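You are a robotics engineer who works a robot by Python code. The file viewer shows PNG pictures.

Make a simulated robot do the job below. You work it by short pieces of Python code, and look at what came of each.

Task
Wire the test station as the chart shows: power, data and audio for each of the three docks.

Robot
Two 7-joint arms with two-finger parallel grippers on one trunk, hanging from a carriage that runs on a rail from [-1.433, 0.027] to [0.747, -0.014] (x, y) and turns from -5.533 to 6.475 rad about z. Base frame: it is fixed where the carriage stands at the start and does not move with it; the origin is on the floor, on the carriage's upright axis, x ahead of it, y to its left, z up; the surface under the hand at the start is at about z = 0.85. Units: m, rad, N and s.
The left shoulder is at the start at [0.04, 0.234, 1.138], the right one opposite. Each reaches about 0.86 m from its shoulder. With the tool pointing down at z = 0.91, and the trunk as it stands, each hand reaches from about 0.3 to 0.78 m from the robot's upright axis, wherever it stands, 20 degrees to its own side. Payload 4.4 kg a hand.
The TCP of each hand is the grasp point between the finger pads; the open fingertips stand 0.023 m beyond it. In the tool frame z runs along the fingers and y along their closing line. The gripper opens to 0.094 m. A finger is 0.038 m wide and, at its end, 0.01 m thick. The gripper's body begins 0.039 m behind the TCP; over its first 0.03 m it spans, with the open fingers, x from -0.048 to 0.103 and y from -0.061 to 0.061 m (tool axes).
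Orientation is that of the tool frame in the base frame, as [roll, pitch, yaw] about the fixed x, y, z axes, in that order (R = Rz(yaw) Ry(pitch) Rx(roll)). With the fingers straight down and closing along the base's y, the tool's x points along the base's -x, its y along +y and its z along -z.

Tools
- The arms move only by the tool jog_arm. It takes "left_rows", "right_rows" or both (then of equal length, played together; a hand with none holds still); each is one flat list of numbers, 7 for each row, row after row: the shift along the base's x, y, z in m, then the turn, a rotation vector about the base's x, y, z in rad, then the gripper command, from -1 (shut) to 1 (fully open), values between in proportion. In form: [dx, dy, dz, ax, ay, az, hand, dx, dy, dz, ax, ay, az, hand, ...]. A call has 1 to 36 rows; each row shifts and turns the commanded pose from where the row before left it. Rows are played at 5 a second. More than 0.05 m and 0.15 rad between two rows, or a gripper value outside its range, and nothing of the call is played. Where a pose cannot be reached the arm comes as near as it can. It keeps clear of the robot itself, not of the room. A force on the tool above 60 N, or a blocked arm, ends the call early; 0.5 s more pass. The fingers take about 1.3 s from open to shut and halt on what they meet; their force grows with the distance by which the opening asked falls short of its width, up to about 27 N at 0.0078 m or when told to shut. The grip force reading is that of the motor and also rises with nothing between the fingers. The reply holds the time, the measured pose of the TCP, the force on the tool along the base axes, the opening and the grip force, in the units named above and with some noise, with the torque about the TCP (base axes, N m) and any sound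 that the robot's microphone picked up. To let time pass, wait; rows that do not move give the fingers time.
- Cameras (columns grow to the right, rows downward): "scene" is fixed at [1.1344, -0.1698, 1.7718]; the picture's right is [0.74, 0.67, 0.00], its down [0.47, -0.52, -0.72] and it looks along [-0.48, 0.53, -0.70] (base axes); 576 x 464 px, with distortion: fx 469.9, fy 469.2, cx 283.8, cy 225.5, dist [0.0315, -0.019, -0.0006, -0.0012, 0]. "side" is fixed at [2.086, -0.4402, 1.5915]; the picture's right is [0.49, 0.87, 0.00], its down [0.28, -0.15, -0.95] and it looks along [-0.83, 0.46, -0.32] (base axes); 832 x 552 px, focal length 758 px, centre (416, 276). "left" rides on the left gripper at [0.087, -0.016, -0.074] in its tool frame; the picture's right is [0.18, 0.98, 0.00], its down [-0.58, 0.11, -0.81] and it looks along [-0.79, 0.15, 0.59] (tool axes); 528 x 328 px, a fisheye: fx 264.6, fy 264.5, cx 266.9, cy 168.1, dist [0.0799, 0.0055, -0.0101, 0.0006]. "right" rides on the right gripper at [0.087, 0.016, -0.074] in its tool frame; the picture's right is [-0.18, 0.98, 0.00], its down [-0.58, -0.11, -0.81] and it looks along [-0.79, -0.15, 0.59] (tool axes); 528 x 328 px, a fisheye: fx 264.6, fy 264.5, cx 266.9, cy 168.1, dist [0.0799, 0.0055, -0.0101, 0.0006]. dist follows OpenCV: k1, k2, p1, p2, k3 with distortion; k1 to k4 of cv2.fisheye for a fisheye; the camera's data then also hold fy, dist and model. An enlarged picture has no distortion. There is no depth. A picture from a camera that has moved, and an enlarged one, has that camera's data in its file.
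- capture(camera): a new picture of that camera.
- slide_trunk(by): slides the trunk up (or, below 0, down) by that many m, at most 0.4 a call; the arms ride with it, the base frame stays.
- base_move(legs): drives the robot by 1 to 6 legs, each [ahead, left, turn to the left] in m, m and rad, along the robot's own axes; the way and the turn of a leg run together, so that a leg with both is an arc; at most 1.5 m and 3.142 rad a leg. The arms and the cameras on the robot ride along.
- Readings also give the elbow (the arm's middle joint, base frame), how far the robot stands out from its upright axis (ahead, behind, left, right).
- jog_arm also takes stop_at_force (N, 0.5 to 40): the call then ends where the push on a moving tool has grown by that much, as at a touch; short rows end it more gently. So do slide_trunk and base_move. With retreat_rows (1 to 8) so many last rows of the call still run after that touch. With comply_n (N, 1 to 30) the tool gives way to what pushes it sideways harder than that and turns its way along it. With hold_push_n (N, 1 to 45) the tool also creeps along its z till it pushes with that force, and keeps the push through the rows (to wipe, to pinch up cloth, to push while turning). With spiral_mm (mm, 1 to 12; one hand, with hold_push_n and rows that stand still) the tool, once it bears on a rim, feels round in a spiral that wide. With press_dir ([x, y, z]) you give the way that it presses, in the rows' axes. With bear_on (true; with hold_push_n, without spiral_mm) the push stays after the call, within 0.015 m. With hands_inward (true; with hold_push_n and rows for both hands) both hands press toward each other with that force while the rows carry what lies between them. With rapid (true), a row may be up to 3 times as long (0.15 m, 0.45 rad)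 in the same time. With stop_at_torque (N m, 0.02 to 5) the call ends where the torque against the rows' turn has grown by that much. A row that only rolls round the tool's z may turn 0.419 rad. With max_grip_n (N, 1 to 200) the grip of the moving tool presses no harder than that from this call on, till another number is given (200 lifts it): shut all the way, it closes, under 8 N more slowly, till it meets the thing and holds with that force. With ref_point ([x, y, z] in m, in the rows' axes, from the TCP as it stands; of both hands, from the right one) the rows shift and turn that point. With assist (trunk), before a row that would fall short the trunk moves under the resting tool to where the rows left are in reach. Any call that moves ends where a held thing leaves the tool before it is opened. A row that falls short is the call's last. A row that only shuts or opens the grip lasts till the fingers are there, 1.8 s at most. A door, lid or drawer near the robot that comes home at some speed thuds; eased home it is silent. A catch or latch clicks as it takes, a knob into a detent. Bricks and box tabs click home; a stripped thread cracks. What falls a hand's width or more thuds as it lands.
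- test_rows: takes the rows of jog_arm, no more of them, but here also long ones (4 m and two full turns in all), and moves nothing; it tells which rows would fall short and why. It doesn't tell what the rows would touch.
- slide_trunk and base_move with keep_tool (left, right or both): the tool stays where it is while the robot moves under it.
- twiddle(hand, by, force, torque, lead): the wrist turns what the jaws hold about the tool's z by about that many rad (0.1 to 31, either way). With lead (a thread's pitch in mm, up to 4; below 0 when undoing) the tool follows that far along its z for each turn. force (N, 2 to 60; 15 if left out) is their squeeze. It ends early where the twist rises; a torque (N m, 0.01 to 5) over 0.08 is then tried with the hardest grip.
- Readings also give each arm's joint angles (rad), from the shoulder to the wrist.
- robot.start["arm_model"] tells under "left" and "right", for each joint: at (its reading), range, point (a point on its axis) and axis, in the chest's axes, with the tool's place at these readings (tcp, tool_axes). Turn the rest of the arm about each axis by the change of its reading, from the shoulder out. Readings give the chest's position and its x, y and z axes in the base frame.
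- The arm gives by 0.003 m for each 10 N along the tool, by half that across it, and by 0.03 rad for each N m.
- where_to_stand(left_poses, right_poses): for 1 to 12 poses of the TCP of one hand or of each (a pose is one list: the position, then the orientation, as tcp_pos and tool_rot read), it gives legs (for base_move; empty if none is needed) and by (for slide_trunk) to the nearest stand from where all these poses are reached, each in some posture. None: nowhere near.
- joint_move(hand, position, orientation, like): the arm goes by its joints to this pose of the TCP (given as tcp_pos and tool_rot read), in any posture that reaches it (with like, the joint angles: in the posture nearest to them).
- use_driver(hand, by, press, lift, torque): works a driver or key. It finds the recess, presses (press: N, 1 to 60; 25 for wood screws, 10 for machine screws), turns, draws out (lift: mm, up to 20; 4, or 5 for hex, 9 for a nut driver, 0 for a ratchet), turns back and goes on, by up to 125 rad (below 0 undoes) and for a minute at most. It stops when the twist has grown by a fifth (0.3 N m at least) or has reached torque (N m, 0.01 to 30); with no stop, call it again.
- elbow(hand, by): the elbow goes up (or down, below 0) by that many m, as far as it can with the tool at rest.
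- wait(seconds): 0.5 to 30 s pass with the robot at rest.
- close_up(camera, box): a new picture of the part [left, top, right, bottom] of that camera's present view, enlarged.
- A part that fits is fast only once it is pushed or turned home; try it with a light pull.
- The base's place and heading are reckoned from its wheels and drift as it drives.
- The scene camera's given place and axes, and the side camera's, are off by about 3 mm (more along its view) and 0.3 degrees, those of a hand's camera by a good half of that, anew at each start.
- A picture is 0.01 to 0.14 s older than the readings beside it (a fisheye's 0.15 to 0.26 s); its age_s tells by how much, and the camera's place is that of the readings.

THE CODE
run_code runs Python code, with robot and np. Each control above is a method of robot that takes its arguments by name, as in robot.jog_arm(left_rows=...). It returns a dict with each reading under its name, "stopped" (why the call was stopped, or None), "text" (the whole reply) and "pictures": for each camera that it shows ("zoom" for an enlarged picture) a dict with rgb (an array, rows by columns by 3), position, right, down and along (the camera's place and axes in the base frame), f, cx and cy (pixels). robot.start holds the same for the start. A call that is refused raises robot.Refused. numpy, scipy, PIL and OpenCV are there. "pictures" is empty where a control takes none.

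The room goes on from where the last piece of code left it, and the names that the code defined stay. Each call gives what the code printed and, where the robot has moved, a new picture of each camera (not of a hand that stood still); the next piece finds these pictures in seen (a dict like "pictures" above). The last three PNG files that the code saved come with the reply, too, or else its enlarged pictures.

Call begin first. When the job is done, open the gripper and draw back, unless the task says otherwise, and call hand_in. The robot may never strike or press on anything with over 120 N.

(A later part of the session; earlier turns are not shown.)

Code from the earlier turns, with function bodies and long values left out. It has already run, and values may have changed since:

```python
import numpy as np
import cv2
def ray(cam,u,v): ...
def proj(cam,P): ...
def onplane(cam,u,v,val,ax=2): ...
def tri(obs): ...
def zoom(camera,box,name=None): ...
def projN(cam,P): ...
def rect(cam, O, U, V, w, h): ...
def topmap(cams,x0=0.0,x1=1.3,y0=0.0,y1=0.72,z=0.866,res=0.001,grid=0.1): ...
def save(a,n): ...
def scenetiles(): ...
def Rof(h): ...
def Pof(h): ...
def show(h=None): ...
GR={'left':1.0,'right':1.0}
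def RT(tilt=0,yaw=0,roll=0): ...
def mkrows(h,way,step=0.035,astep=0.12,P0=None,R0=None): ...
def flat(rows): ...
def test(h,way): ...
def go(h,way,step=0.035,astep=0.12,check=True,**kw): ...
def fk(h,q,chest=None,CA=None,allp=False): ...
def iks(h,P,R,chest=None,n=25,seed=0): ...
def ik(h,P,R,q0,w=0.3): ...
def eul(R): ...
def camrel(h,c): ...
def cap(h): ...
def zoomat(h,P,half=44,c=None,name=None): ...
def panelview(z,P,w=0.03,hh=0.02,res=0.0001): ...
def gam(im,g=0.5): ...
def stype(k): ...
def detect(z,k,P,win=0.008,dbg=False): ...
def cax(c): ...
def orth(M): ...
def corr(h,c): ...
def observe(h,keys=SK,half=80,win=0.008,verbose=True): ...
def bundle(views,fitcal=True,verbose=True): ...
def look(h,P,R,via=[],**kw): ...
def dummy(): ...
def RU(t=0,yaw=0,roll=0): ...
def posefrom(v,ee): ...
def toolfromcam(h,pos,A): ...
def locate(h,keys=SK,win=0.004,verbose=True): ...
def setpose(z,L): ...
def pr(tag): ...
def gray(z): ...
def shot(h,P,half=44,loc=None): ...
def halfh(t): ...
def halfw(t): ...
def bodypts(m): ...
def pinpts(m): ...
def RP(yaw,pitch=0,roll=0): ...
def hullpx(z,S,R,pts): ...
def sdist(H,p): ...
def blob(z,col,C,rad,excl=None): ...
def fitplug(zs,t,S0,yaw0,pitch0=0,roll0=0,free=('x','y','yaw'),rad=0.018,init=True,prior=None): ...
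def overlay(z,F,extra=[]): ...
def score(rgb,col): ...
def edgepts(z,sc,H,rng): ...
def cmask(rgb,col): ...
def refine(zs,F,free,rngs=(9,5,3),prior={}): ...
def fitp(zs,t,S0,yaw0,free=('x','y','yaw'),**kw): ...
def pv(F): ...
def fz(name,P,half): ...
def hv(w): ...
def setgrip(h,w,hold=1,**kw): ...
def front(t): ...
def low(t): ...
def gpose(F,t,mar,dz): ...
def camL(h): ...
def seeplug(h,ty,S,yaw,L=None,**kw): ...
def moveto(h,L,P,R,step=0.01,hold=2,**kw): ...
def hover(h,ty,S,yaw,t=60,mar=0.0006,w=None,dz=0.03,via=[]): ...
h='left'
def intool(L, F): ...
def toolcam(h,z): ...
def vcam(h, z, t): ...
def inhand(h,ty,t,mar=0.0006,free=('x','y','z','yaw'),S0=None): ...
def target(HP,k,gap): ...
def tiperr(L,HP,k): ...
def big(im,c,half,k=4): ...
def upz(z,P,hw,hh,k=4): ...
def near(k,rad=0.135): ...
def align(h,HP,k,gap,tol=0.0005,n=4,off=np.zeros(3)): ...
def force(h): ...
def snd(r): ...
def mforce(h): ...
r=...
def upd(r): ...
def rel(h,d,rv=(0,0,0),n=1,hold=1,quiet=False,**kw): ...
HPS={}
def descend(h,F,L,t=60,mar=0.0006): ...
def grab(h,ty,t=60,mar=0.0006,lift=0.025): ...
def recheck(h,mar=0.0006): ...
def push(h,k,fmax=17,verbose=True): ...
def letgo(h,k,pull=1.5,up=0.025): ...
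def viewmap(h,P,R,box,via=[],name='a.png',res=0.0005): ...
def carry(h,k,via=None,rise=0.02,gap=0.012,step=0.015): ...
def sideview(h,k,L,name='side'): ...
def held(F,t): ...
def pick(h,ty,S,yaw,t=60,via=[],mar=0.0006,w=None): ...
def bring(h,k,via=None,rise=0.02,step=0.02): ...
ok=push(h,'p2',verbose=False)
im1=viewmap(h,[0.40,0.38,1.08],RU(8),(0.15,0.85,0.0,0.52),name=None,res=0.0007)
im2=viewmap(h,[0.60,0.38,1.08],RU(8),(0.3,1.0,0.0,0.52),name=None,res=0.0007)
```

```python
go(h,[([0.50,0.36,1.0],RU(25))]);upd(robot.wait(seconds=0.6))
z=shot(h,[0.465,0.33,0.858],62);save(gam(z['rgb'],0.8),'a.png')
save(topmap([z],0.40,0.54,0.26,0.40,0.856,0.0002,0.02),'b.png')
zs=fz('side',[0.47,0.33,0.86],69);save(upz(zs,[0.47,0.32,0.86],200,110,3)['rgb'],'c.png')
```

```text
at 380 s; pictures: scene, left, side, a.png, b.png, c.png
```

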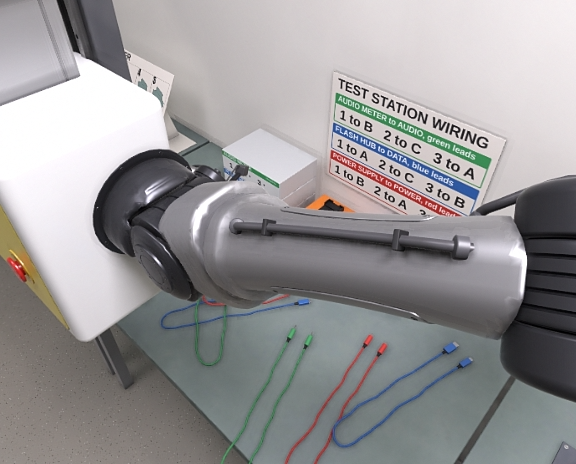

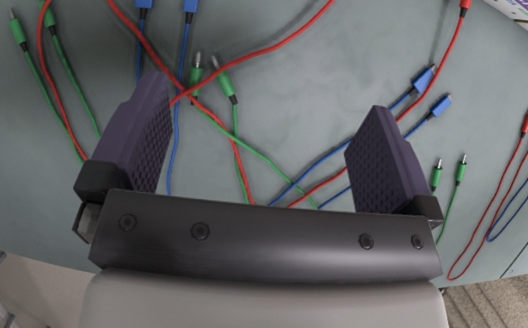

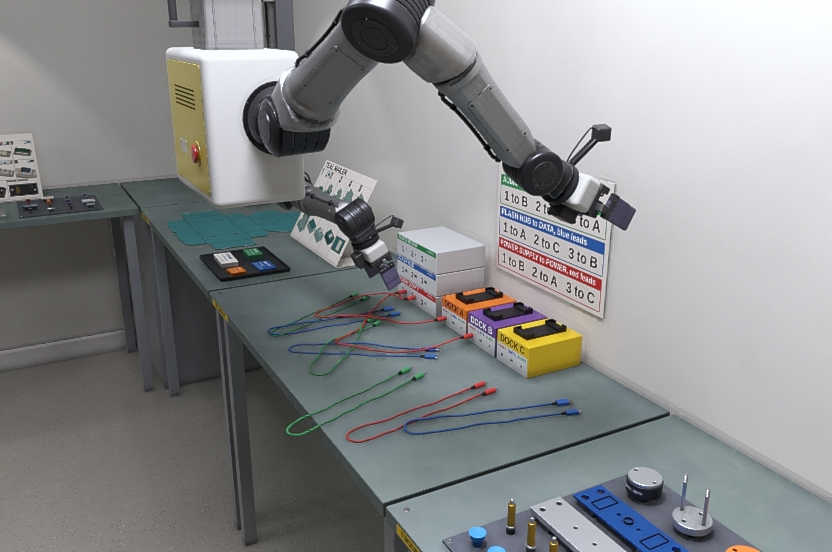

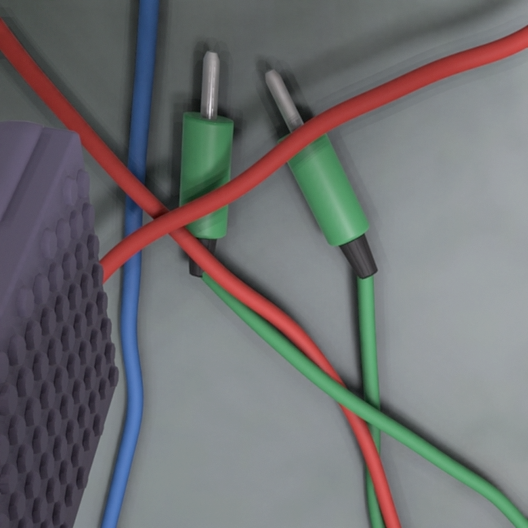

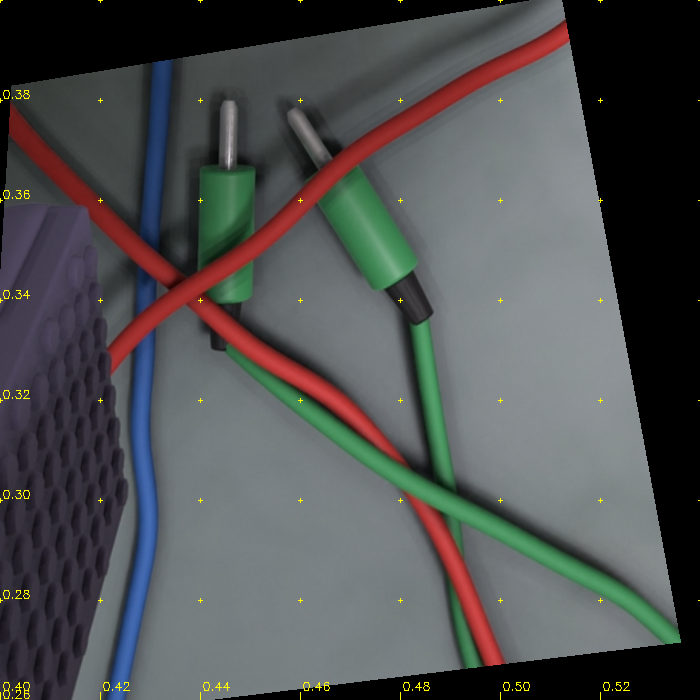

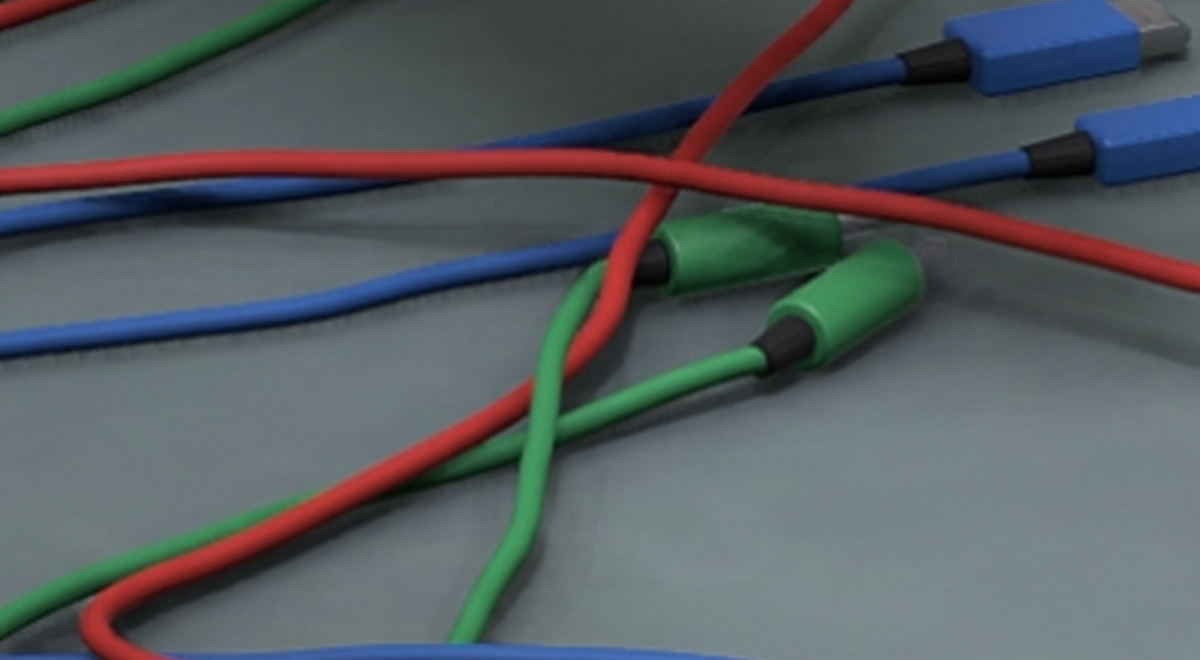

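```python
w=[([0.56,0.33,1.02],RU(5)),([0.58,0.30,1.0],RU(0,70)),([0.62,0.22,0.97],RT(0,-45)),([0.663,0.118,0.92],RT(0,-45))]
print(test(h,w+[([0.663,0.118,0.874],RT(0,-45))]))
GR[h]=hv(0.03);go(h,w);upd(robot.wait(seconds=0.6));show(h)
c=corr(h,cap(h));z=shot(h,[0.663,0.118,0.852],70)
save(topmap([c,z],0.58,0.74,0.05,0.21,0.852,0.00025,0.02),'a.png')
print(test(h,[([0.663,0.118,0.874],RT(0,-45)),([0.66,0.14,0.95],RT(0,-45)),([0.62,0.25,1.1],RT(0,-45)),([0.58,0.33,1.27],RT(0,-60)),([0.40,0.40,1.27],RT(0,-75)),([0.15,0.48,1.27],RT(0,-90)),([0.15,0.50,1.19],RT(0,-90)),([0.14,0.19,0.88],RT(0,-90))]))
```

```text
every row is in reach
left [0.6592 0.1191 0.9171] [ 3.136  0.003 -2.355] F [0.2, -0.7, -0.2] w 0.0305 g 0.0 q [-0.152, 0.079, -1.161, 1.901, -0.115, -1.763, 0.358] el [0.3647, -0.0139, 1.0448]
t 386.4 stopped None
every row is in reach
at 386 s; pictures: scene, left, side, a.png
```

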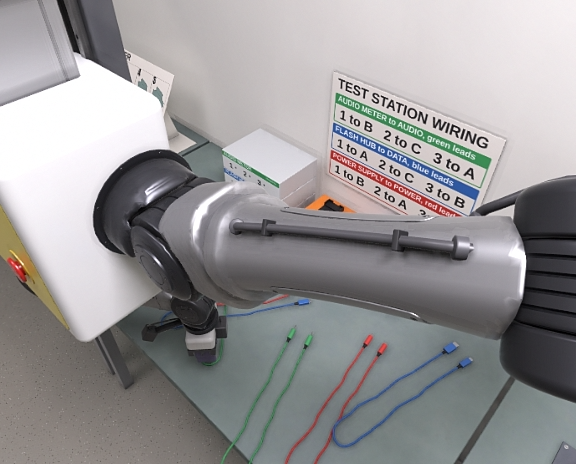

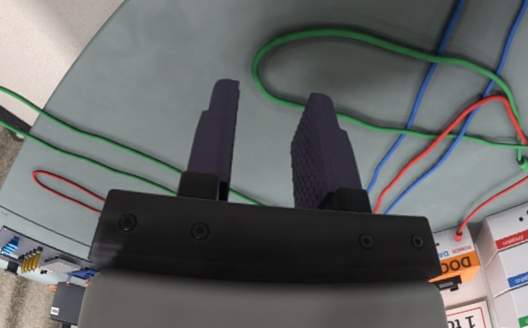

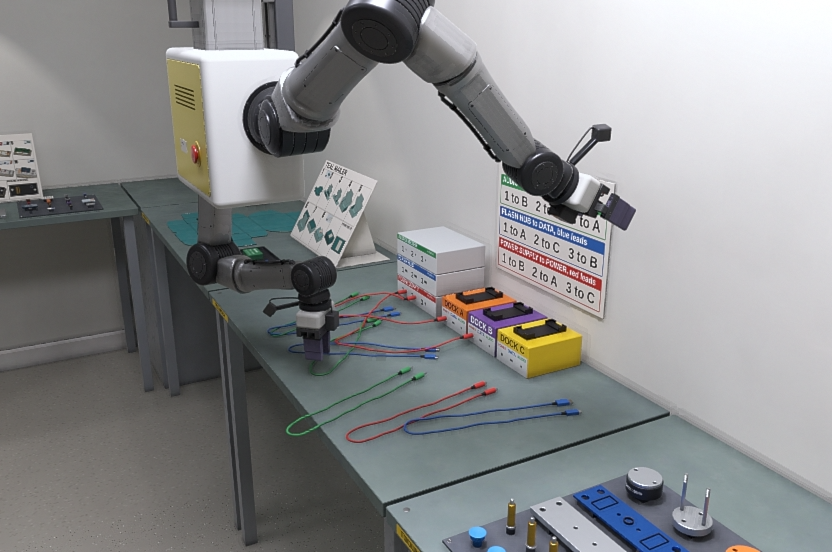

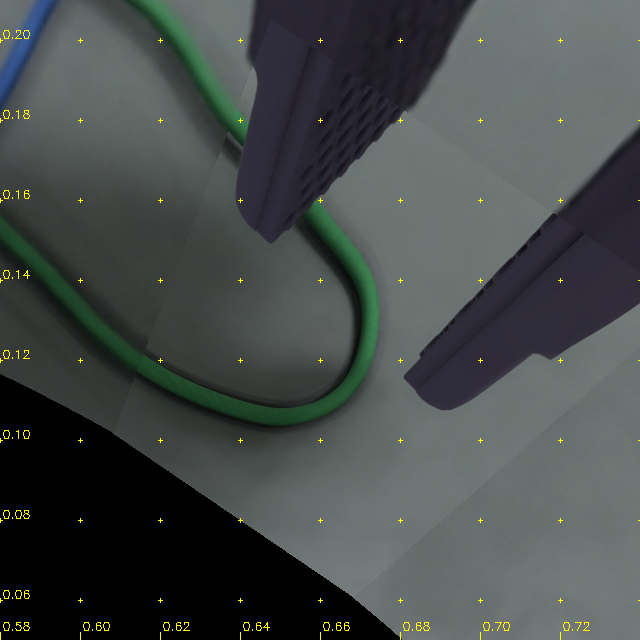

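```python
go(h,[([0.6645,0.1155,0.880],RT(0,-45))],step=0.01);upd(robot.wait(seconds=0.4))
r=rel(h,[0,0,-0.012],n=20,hold=0,stop_at_force=3,quiet=True);print(r['stopped'],Pof(h))
setgrip(h,0.0004,hold=1);upd(robot.wait(seconds=0.5));show(h)
rel(h,[0.005,-0.005,0.04],n=6,hold=2);show(h)
zs=fz('side',[0.62,0.18,0.88],90);save(zs['rgb'],'a.png')
```

```text
Traceback (most recent call last):
  File "code52", line 1, in <module>
    go(h,[([0.6645,0.1155,0.880],RT(0,-45))],step=0.01);upd(robot.wait(seconds=0.4))
                                                            ~~~~~~~~~~^^^^^^^^^^^^^
Refused: 0.4 is not a number from 0.5 to 30
at 388 s; pictures: scene, left, side
```

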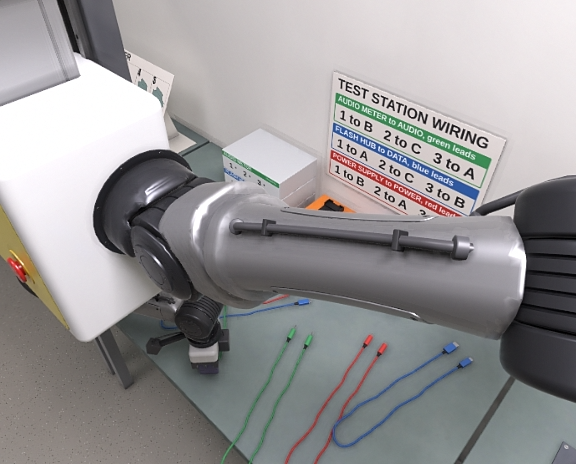

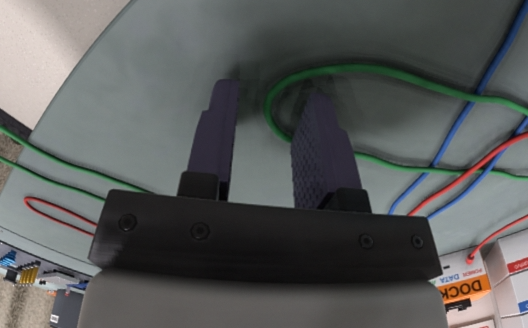

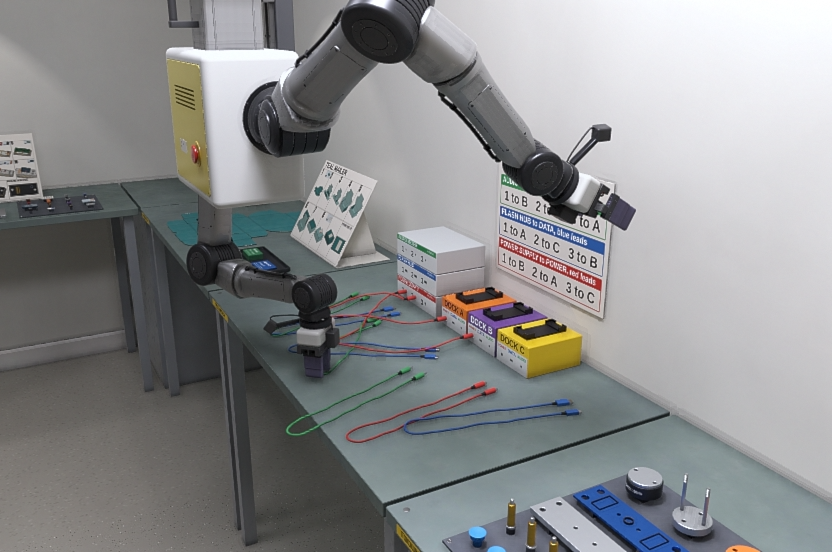

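```python
upd(robot.wait(seconds=0.5))
r=rel(h,[0,0,-0.012],n=20,hold=0,stop_at_force=3,quiet=True);print(r['stopped'],Pof(h))
setgrip(h,0.0004,hold=1);upd(robot.wait(seconds=0.5));show(h)
rel(h,[0.005,-0.005,0.04],n=6,hold=2);show(h)
zs=fz('side',[0.62,0.18,0.88],90);save(zs['rgb'],'a.png')
```

```text
stopped in row 11 (left hand): the force on the tool changed by as much as was asked; the commanded pose now lies on the row's line, as far along as the tool got [0.6686 0.115  0.8754]
left [0.6684 0.1152 0.8757] [-3.14   0.005 -2.356] F [-2.0, -0.2, 1.7] w 0.0 g 19.0 q [-0.152, 0.068, -1.155, 1.765, -0.112, -1.635, 0.368] el [0.3645, -0.0163, 1.0479]
t 392.2 stopped None
left [0.6728 0.1125 0.9168] [-3.139  0.006 -2.356] F [0.6, -0.3, -1.2] w 0.0 g 19.3 q [-0.164, 0.052, -1.169, 1.874, -0.133, -1.756, 0.363] el [0.372, -0.0196, 1.0472]
t 394.1 stopped None
at 394 s; pictures: scene, left, side, a.png
```

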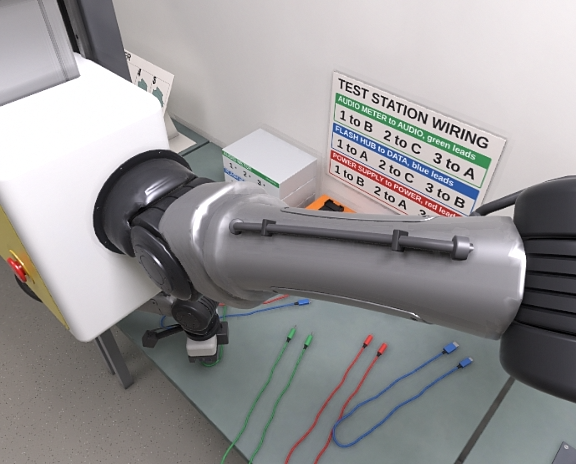

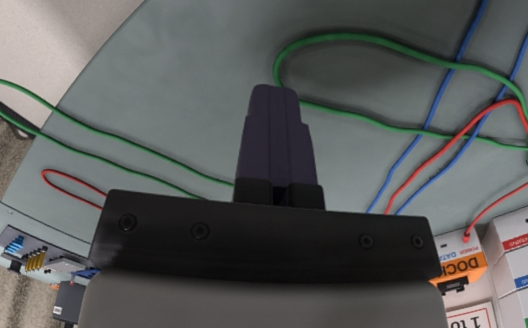

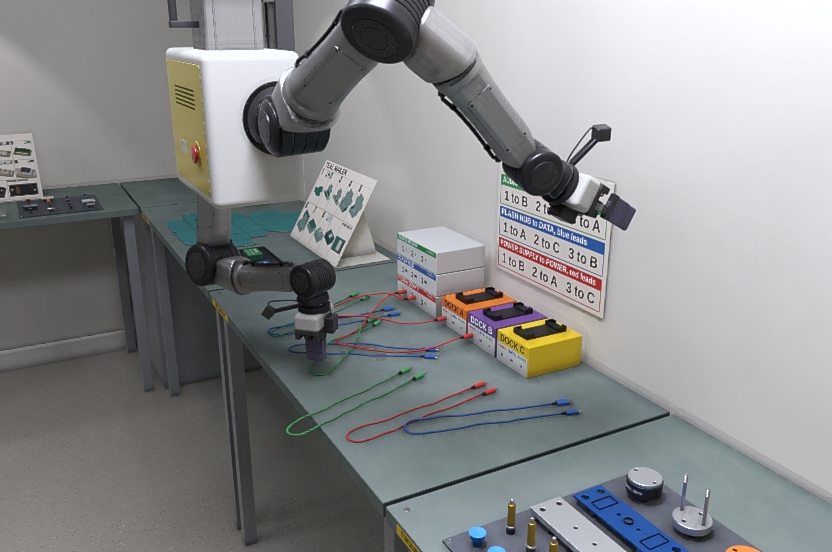

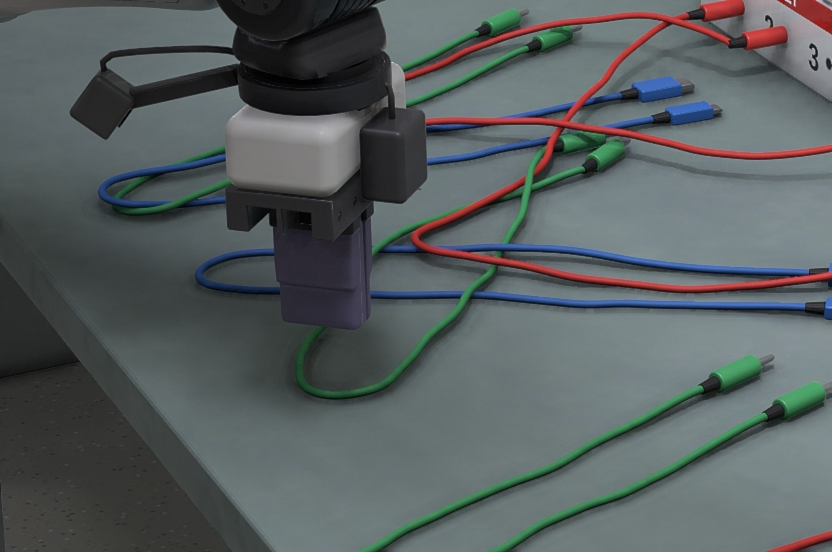

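```python
GR[h]=hv(0.024)
w=[([0.655,0.16,0.93],RT(0,-90)),([0.655,0.16,0.905],RU(0,42))];print(test(h,w));go(h,w);upd(robot.wait(seconds=0.8));show(h)
c=corr(h,cap(h));z=shot(h,[0.655,0.16,0.852],70)
save(topmap([c,z],0.58,0.74,0.07,0.23,0.852,0.00025,0.02),'a.png');print(camL(h)['P'])
```

```text
every row is in reach
left [0.6547 0.1578 0.9032] [-3.141 -0.005  2.305] F [0.6, 0.8, 0.0] w 0.024 g 0.0 q [0.323, 0.18, -1.539, 1.838, 0.326, -1.669, -0.829] el [0.3301, 0.1499, 1.0661]
t 398.0 stopped None
[0.6578 0.1589 0.9055]
at 398 s; pictures: scene, left, side, a.png
```

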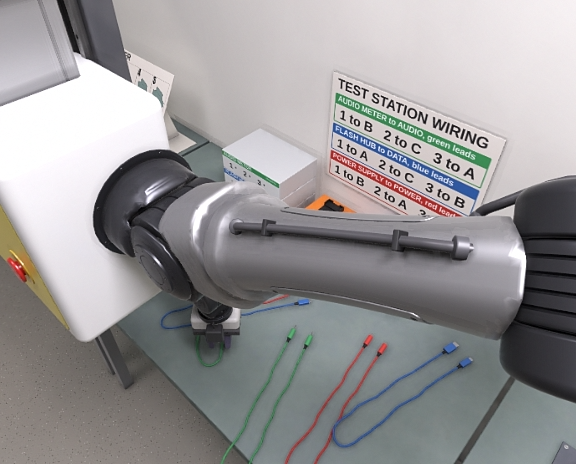

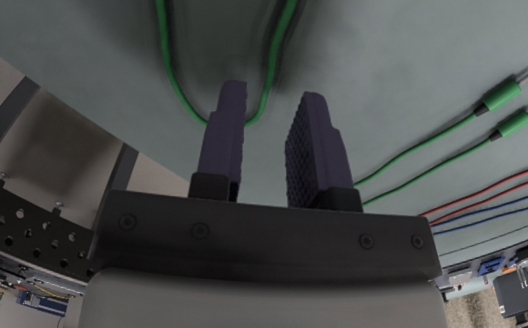

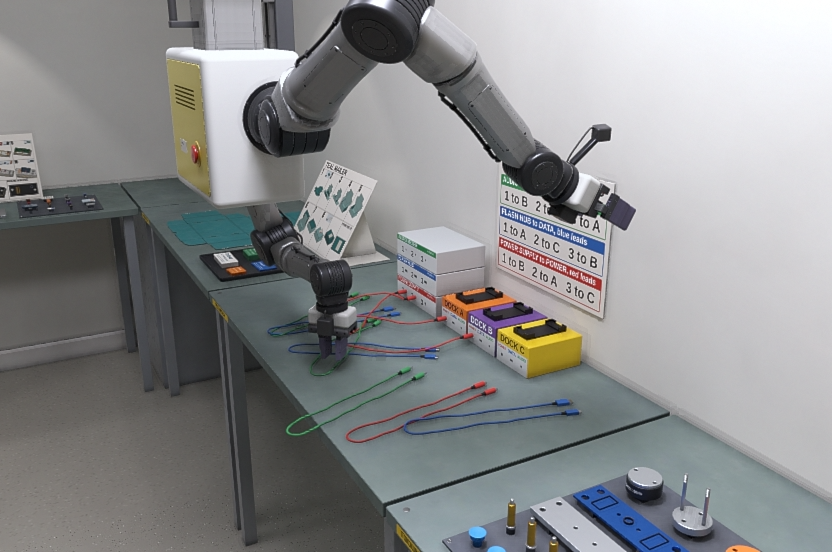

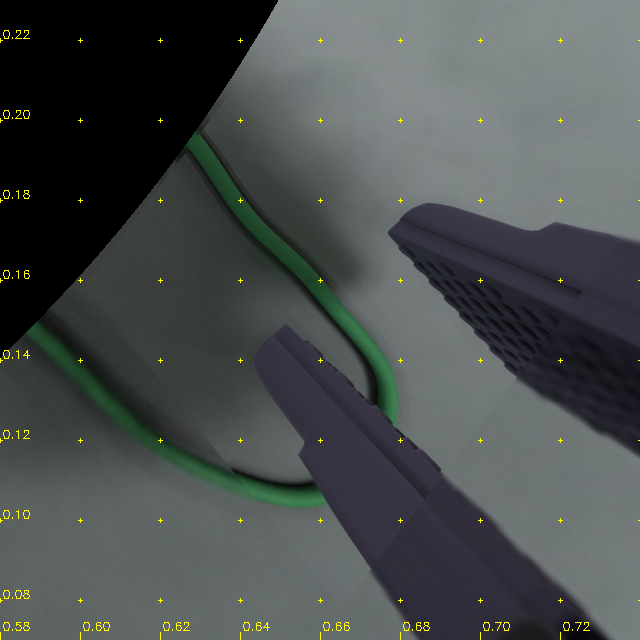

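```python
L=camL(h);moveto(h,L,np.array([0.657,0.161,0.879]),RU(0,42))
r=rel(h,[0,0,-0.012],n=20,hold=0,stop_at_force=3,quiet=True);upd(robot.wait(seconds=0.5));print(r['stopped'],Pof(h),camL(h)['P'])
setgrip(h,0.0004,hold=1);upd(robot.wait(seconds=0.5));show(h)
rel(h,[0.008,-0.008,0.04],n=6,hold=2);show(h)
zs=fz('side',[0.62,0.2,0.88],90);save(zs['rgb'],'a.png')
```

```text
stopped in row 13 (left hand): the force on the tool changed by as much as was asked; the commanded pose now lies on the row's line, as far along as the tool got [0.6541 0.1601 0.8734] [0.6548 0.1611 0.8727]
left [0.6541 0.1601 0.8734] [-3.14   0.005  2.306] F [0.7, -1.1, 0.1] w 0.0033 g 26.9 q [0.312, 0.182, -1.548, 1.745, 0.319, -1.571, -0.852] el [0.3302, 0.1467, 1.0638]
t 404.2 stopped None
left [0.6625 0.1527 0.9127] [-3.139  0.003  2.307] F [0.4, 0.7, -0.4] w 0.0033 g 26.9 q [0.319, 0.164, -1.541, 1.855, 0.33, -1.695, -0.817] el [0.3349, 0.1489, 1.0675]
t 405.9 stopped None
at 406 s; pictures: scene, left, side, a.png
```

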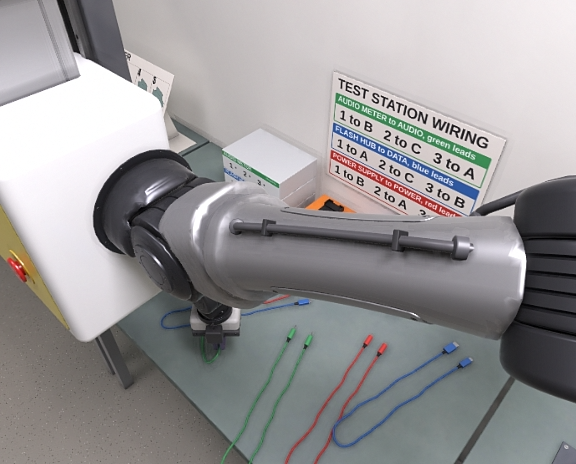

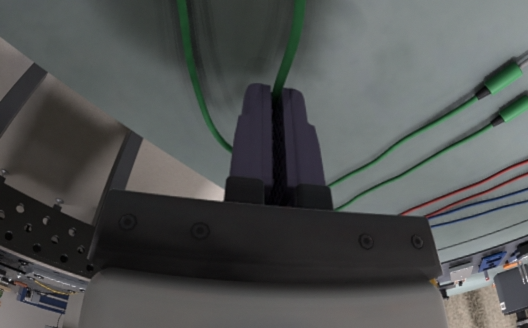

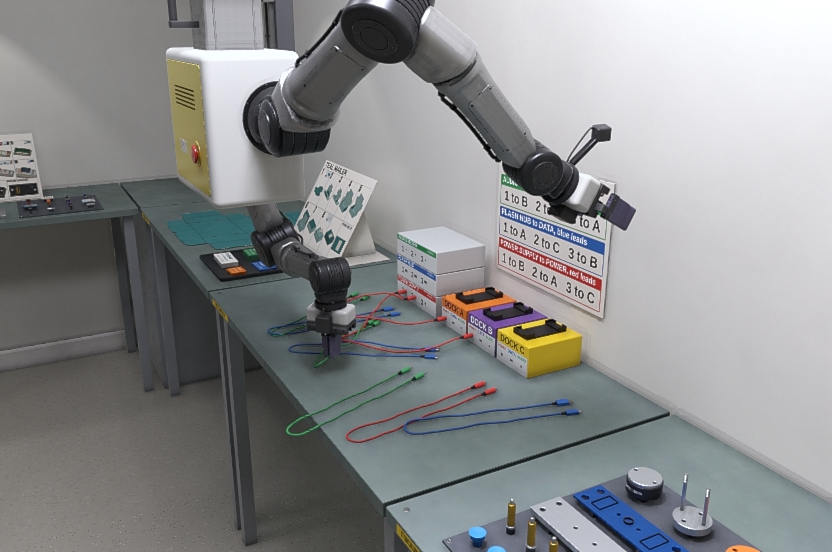

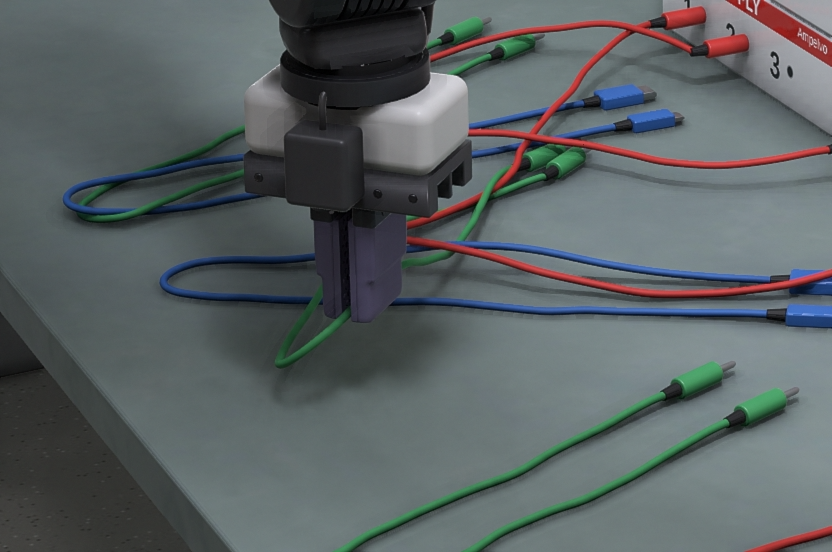

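```python
w=[([0.72,0.10,0.97],None),([0.70,0.16,1.06],None)];print(test(h,w))
go(h,w,step=0.01,stop_at_force=3.5);upd(robot.wait(seconds=0.5));show(h)
zs=fz('side',[0.58,0.25,0.92],110);save(zs['rgb'],'a.png')
```

```text
every row is in reach
left [0.6996 0.159  1.0605] [-3.139  0.003  2.306] F [-0.7, -0.1, -0.6] w 0.0033 g 27.3 q [0.569, -0.014, -1.559, 2.082, 0.642, -2.012, -0.534] el [0.4026, 0.2351, 1.1042]
t 415.1 stopped None
at 415 s; pictures: scene, left, side, a.png
```

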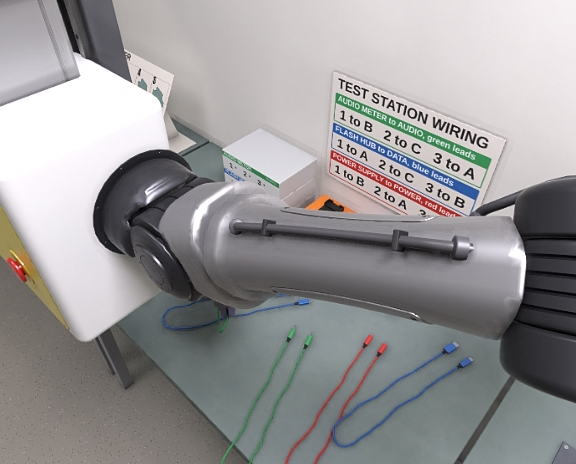

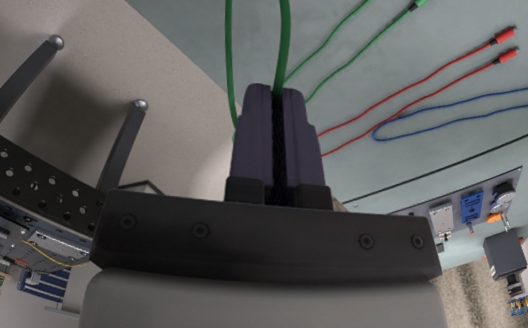

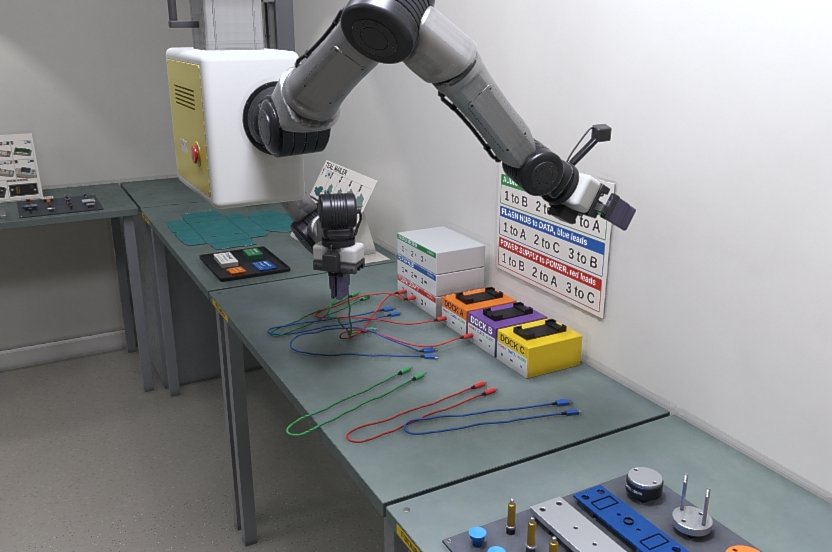

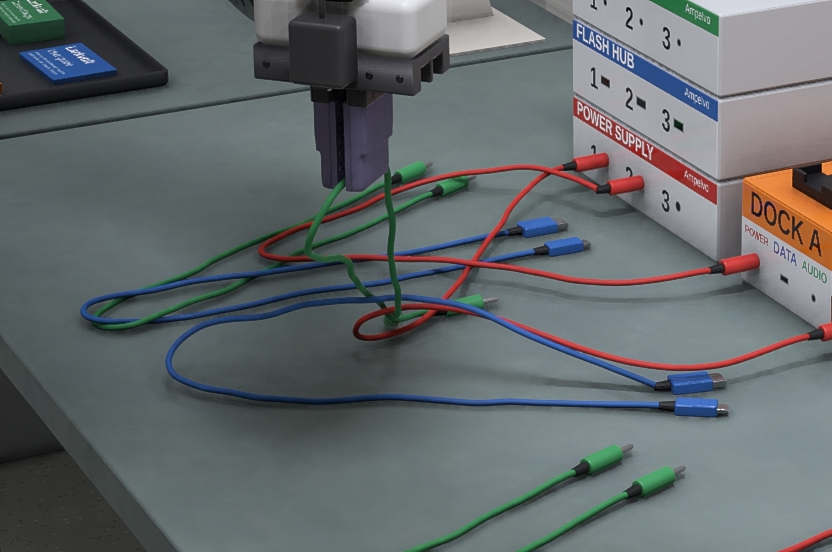

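```python
zs=fz('side',[0.56,0.25,0.89],69);save(upz(zs,[0.56,0.25,0.89],200,130,3)['rgb'],'a.png')
for w in ([([0.76,0.17,1.09],RU(-15,42))],[([0.76,0.17,1.09],RU(-15,42)),([0.74,0.24,1.2],RU(-25,60))],[([0.78,0.12,1.02],RU(-15,42)),([0.80,0.14,1.1],RU(-25,42))]):
    print(test(h,w)[:250])
```

```text
every row is in reach
every row is in reach
every row is in reach
at 415 s; pictures: scene, side, a.png
```

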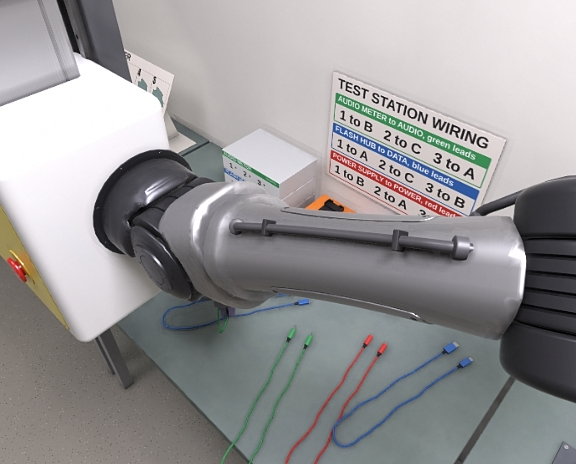

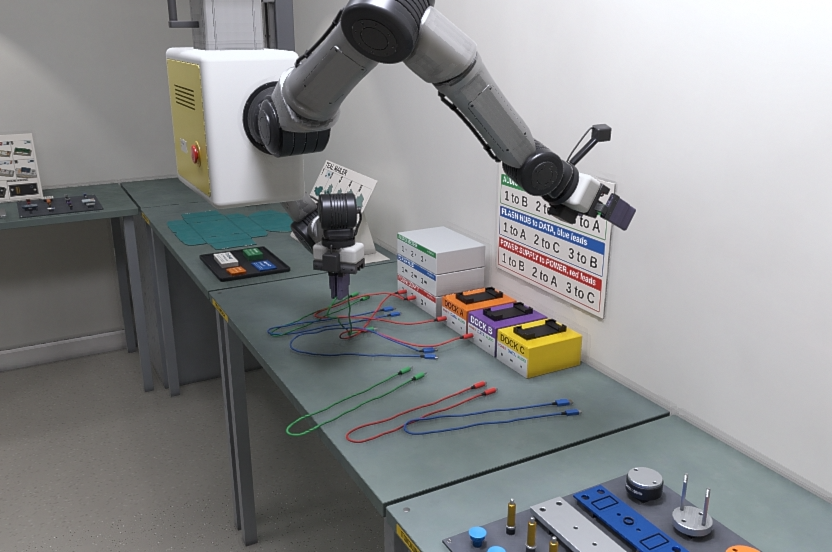

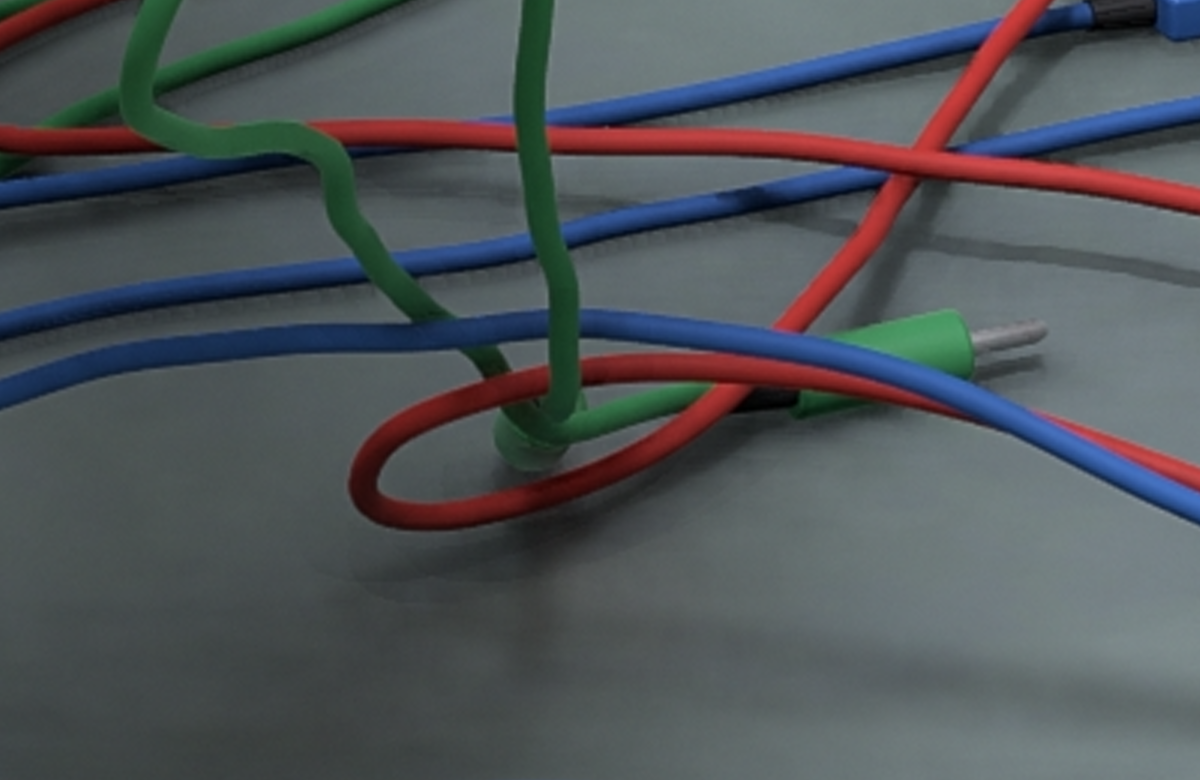

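```python
w=[([0.79,0.14,1.02],RU(-15,42))];print(test(h,w))
go(h,w,step=0.008,stop_at_force=3.5);upd(robot.wait(seconds=0.5));show(h)
zs=fz('side',[0.62,0.22,0.92],90);save(zs['rgb'],'a.png')
```

```text
every row is in reach
left [0.7917 0.1401 1.0209] [-3.141  0.259  2.304] F [-0.3, 1.0, 0.1] w 0.0033 g 27.0 q [0.628, -0.141, -1.649, 1.791, 0.794, -1.592, -0.534] el [0.4491, 0.2413, 1.1225]
t 420.2 stopped None
at 420 s; pictures: scene, left, side, a.png
```

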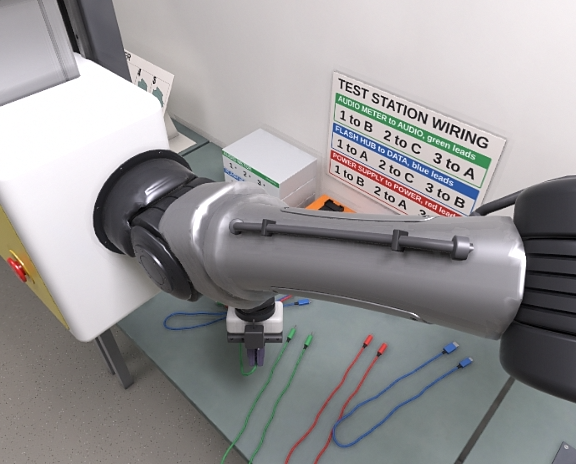

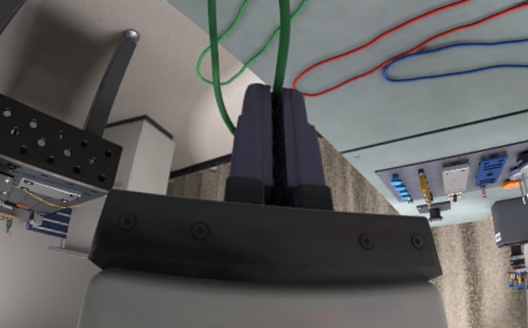

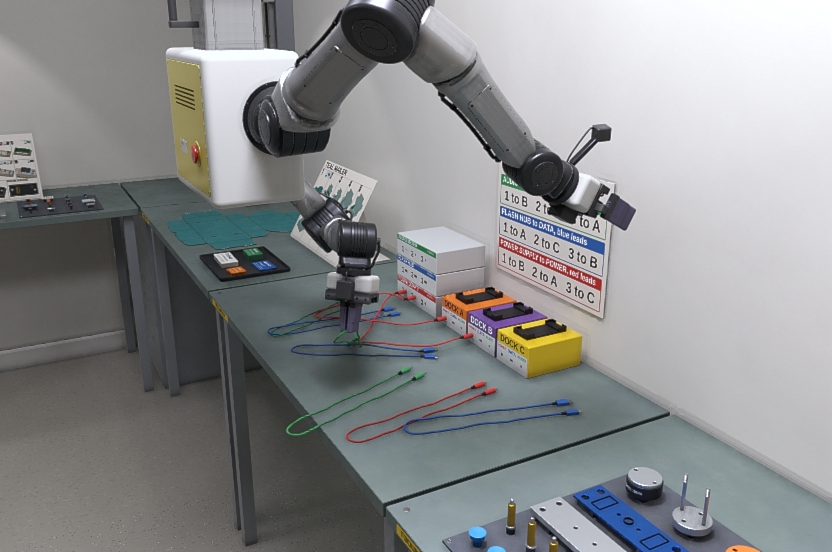

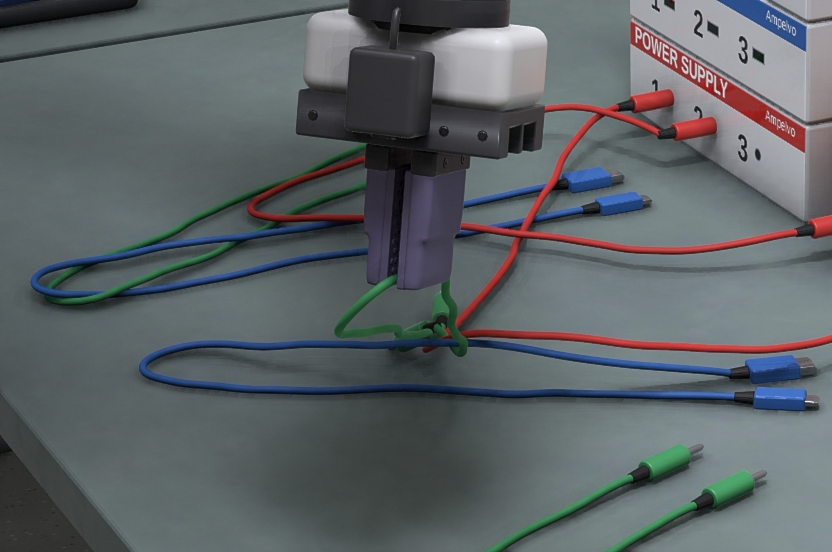

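```python
w=[([1.05,0.45,1.15],RU(40)),([0.90,0.44,1.05],RU(20,-40)),([0.78,0.40,1.02],RU(25,-55))];print(test('right',w));go('right',w);upd(robot.wait(seconds=0.5));show()
z=shot('right',[0.58,0.24,0.88],60);save(gam(z['rgb'],0.8),'a.png')
```

```text
every row is in reach
left [0.7916 0.1401 1.0208] [-3.141  0.258  2.304] F [-0.3, -0.3, -0.8] w 0.0033 g 26.6 q [0.627, -0.14, -1.651, 1.787, 0.792, -1.587, -0.536] el [0.4476, 0.2434, 1.1226]
right [0.7816 0.4015 1.0192] [-3.139 -0.437  0.613] F [-0.2, 0.2, -0.4] w 0.0942 g 0.0 q [0.73, 0.63, -1.342, 1.995, 0.492, -1.831, -0.951] el [1.0294, 0.2421, 1.1882]
t 427.7 stopped None
at 428 s; pictures: scene, right, side, a.png
```

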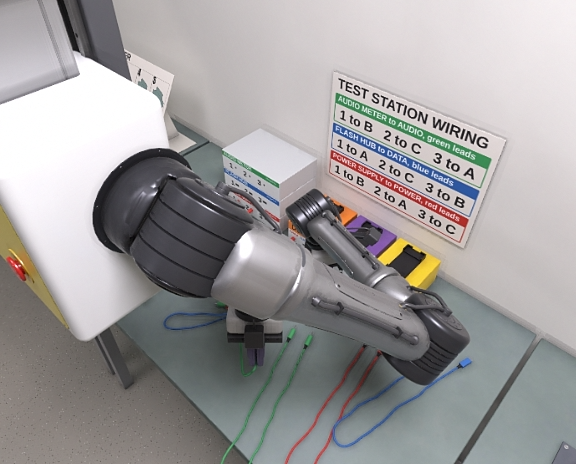

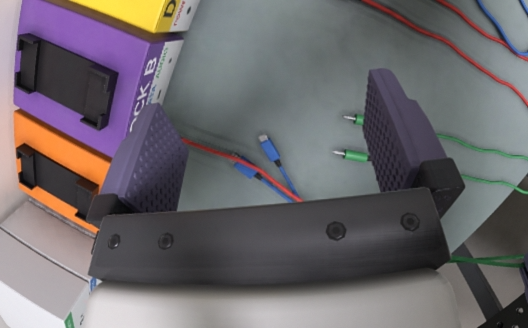

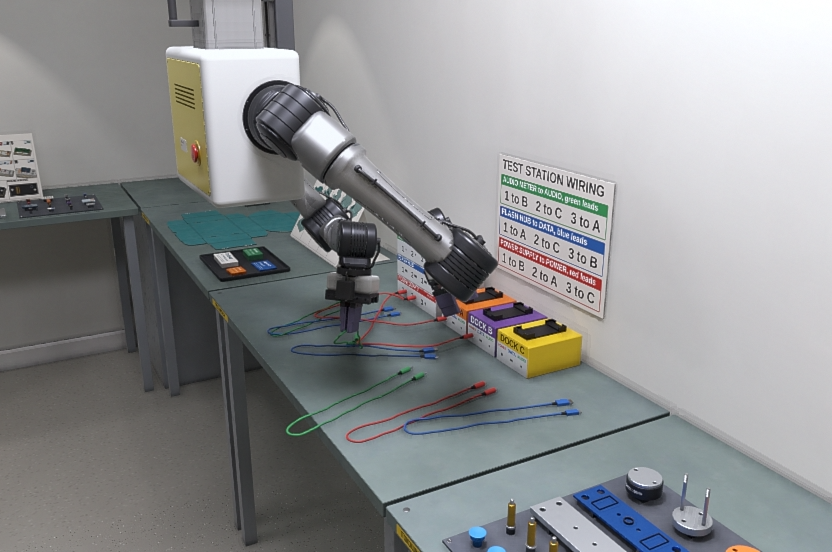

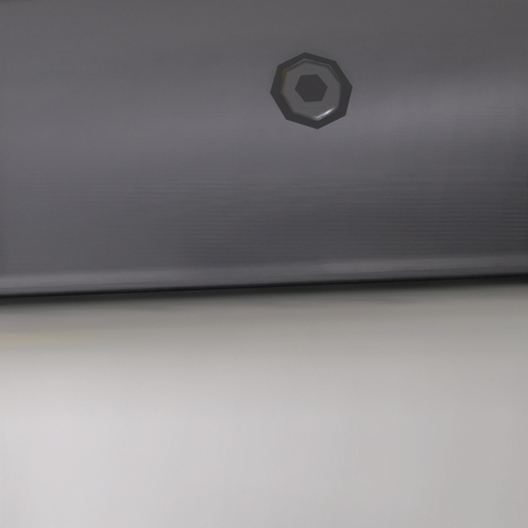

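```python
w=[([0.74,0.41,1.01],RU(-5,-45))];print(test('right',w));go('right',w);upd(robot.wait(seconds=0.5));show('right')
z=shot('right',[0.58,0.23,0.88],48);save(gam(z['rgb'],0.8),'a.png')
```

```text
every row is in reach
right [0.7381 0.41   1.0114] [3.136 0.088 0.784] F [-0.5, 1.5, 0.4] w 0.0942 g 0.1 q [0.712, 0.607, -1.183, 1.848, 0.962, -1.571, -1.267] el [1.0223, 0.2457, 1.1871]
t 429.7 stopped None
at 430 s; pictures: scene, right, side, a.png
```

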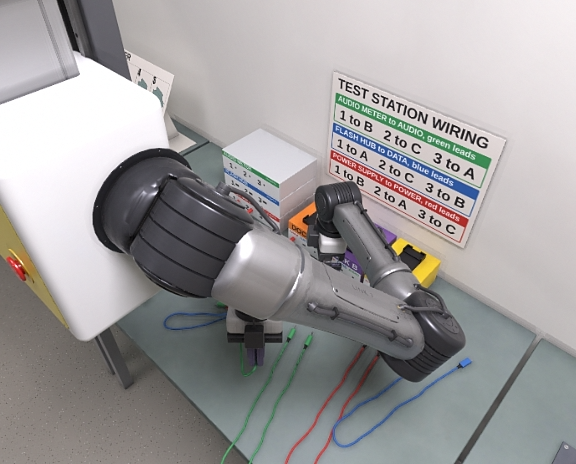

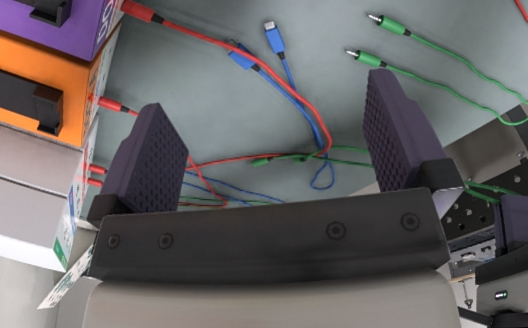

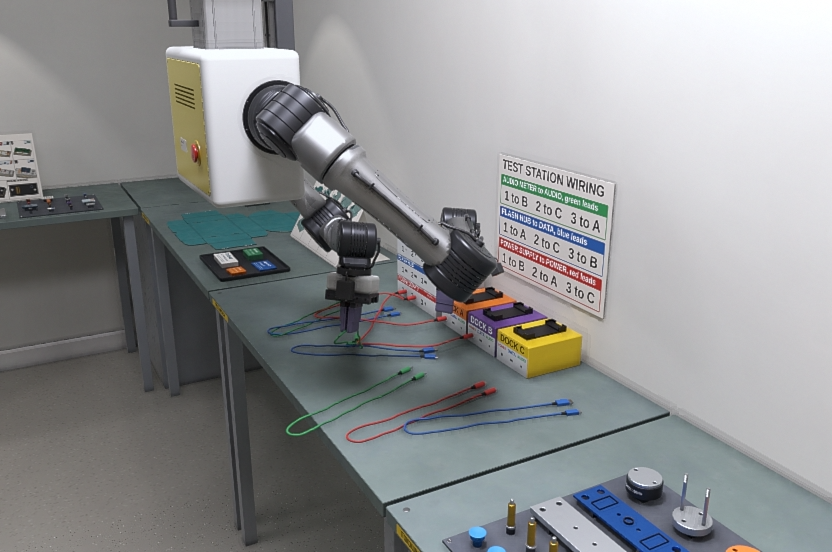

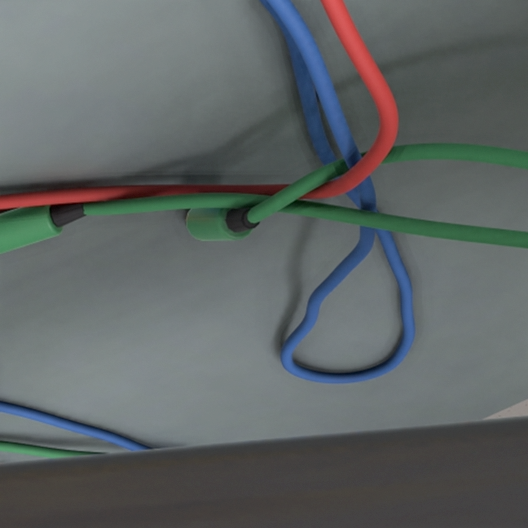

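```python
w=[([0.85,0.13,1.02],RU(-28,42))];print(test(h,w))
go(h,w,step=0.006,stop_at_force=3.0);upd(robot.wait(seconds=0.5));show(h)
z=shot('right',[0.60,0.22,0.89],60);save(gam(z['rgb'],0.8),'a.png')
```

```text
every row is in reach
left [0.8477 0.1304 1.0203] [3.14  0.487 2.3  ] F [-0.3, 0.7, -1.0] w 0.0033 g 27.2 q [0.564, -0.213, -1.581, 1.623, 0.887, -1.405, -0.674] el [0.4768, 0.2219, 1.1179]
t 433.2 stopped None
at 433 s; pictures: scene, left, side, a.png
```

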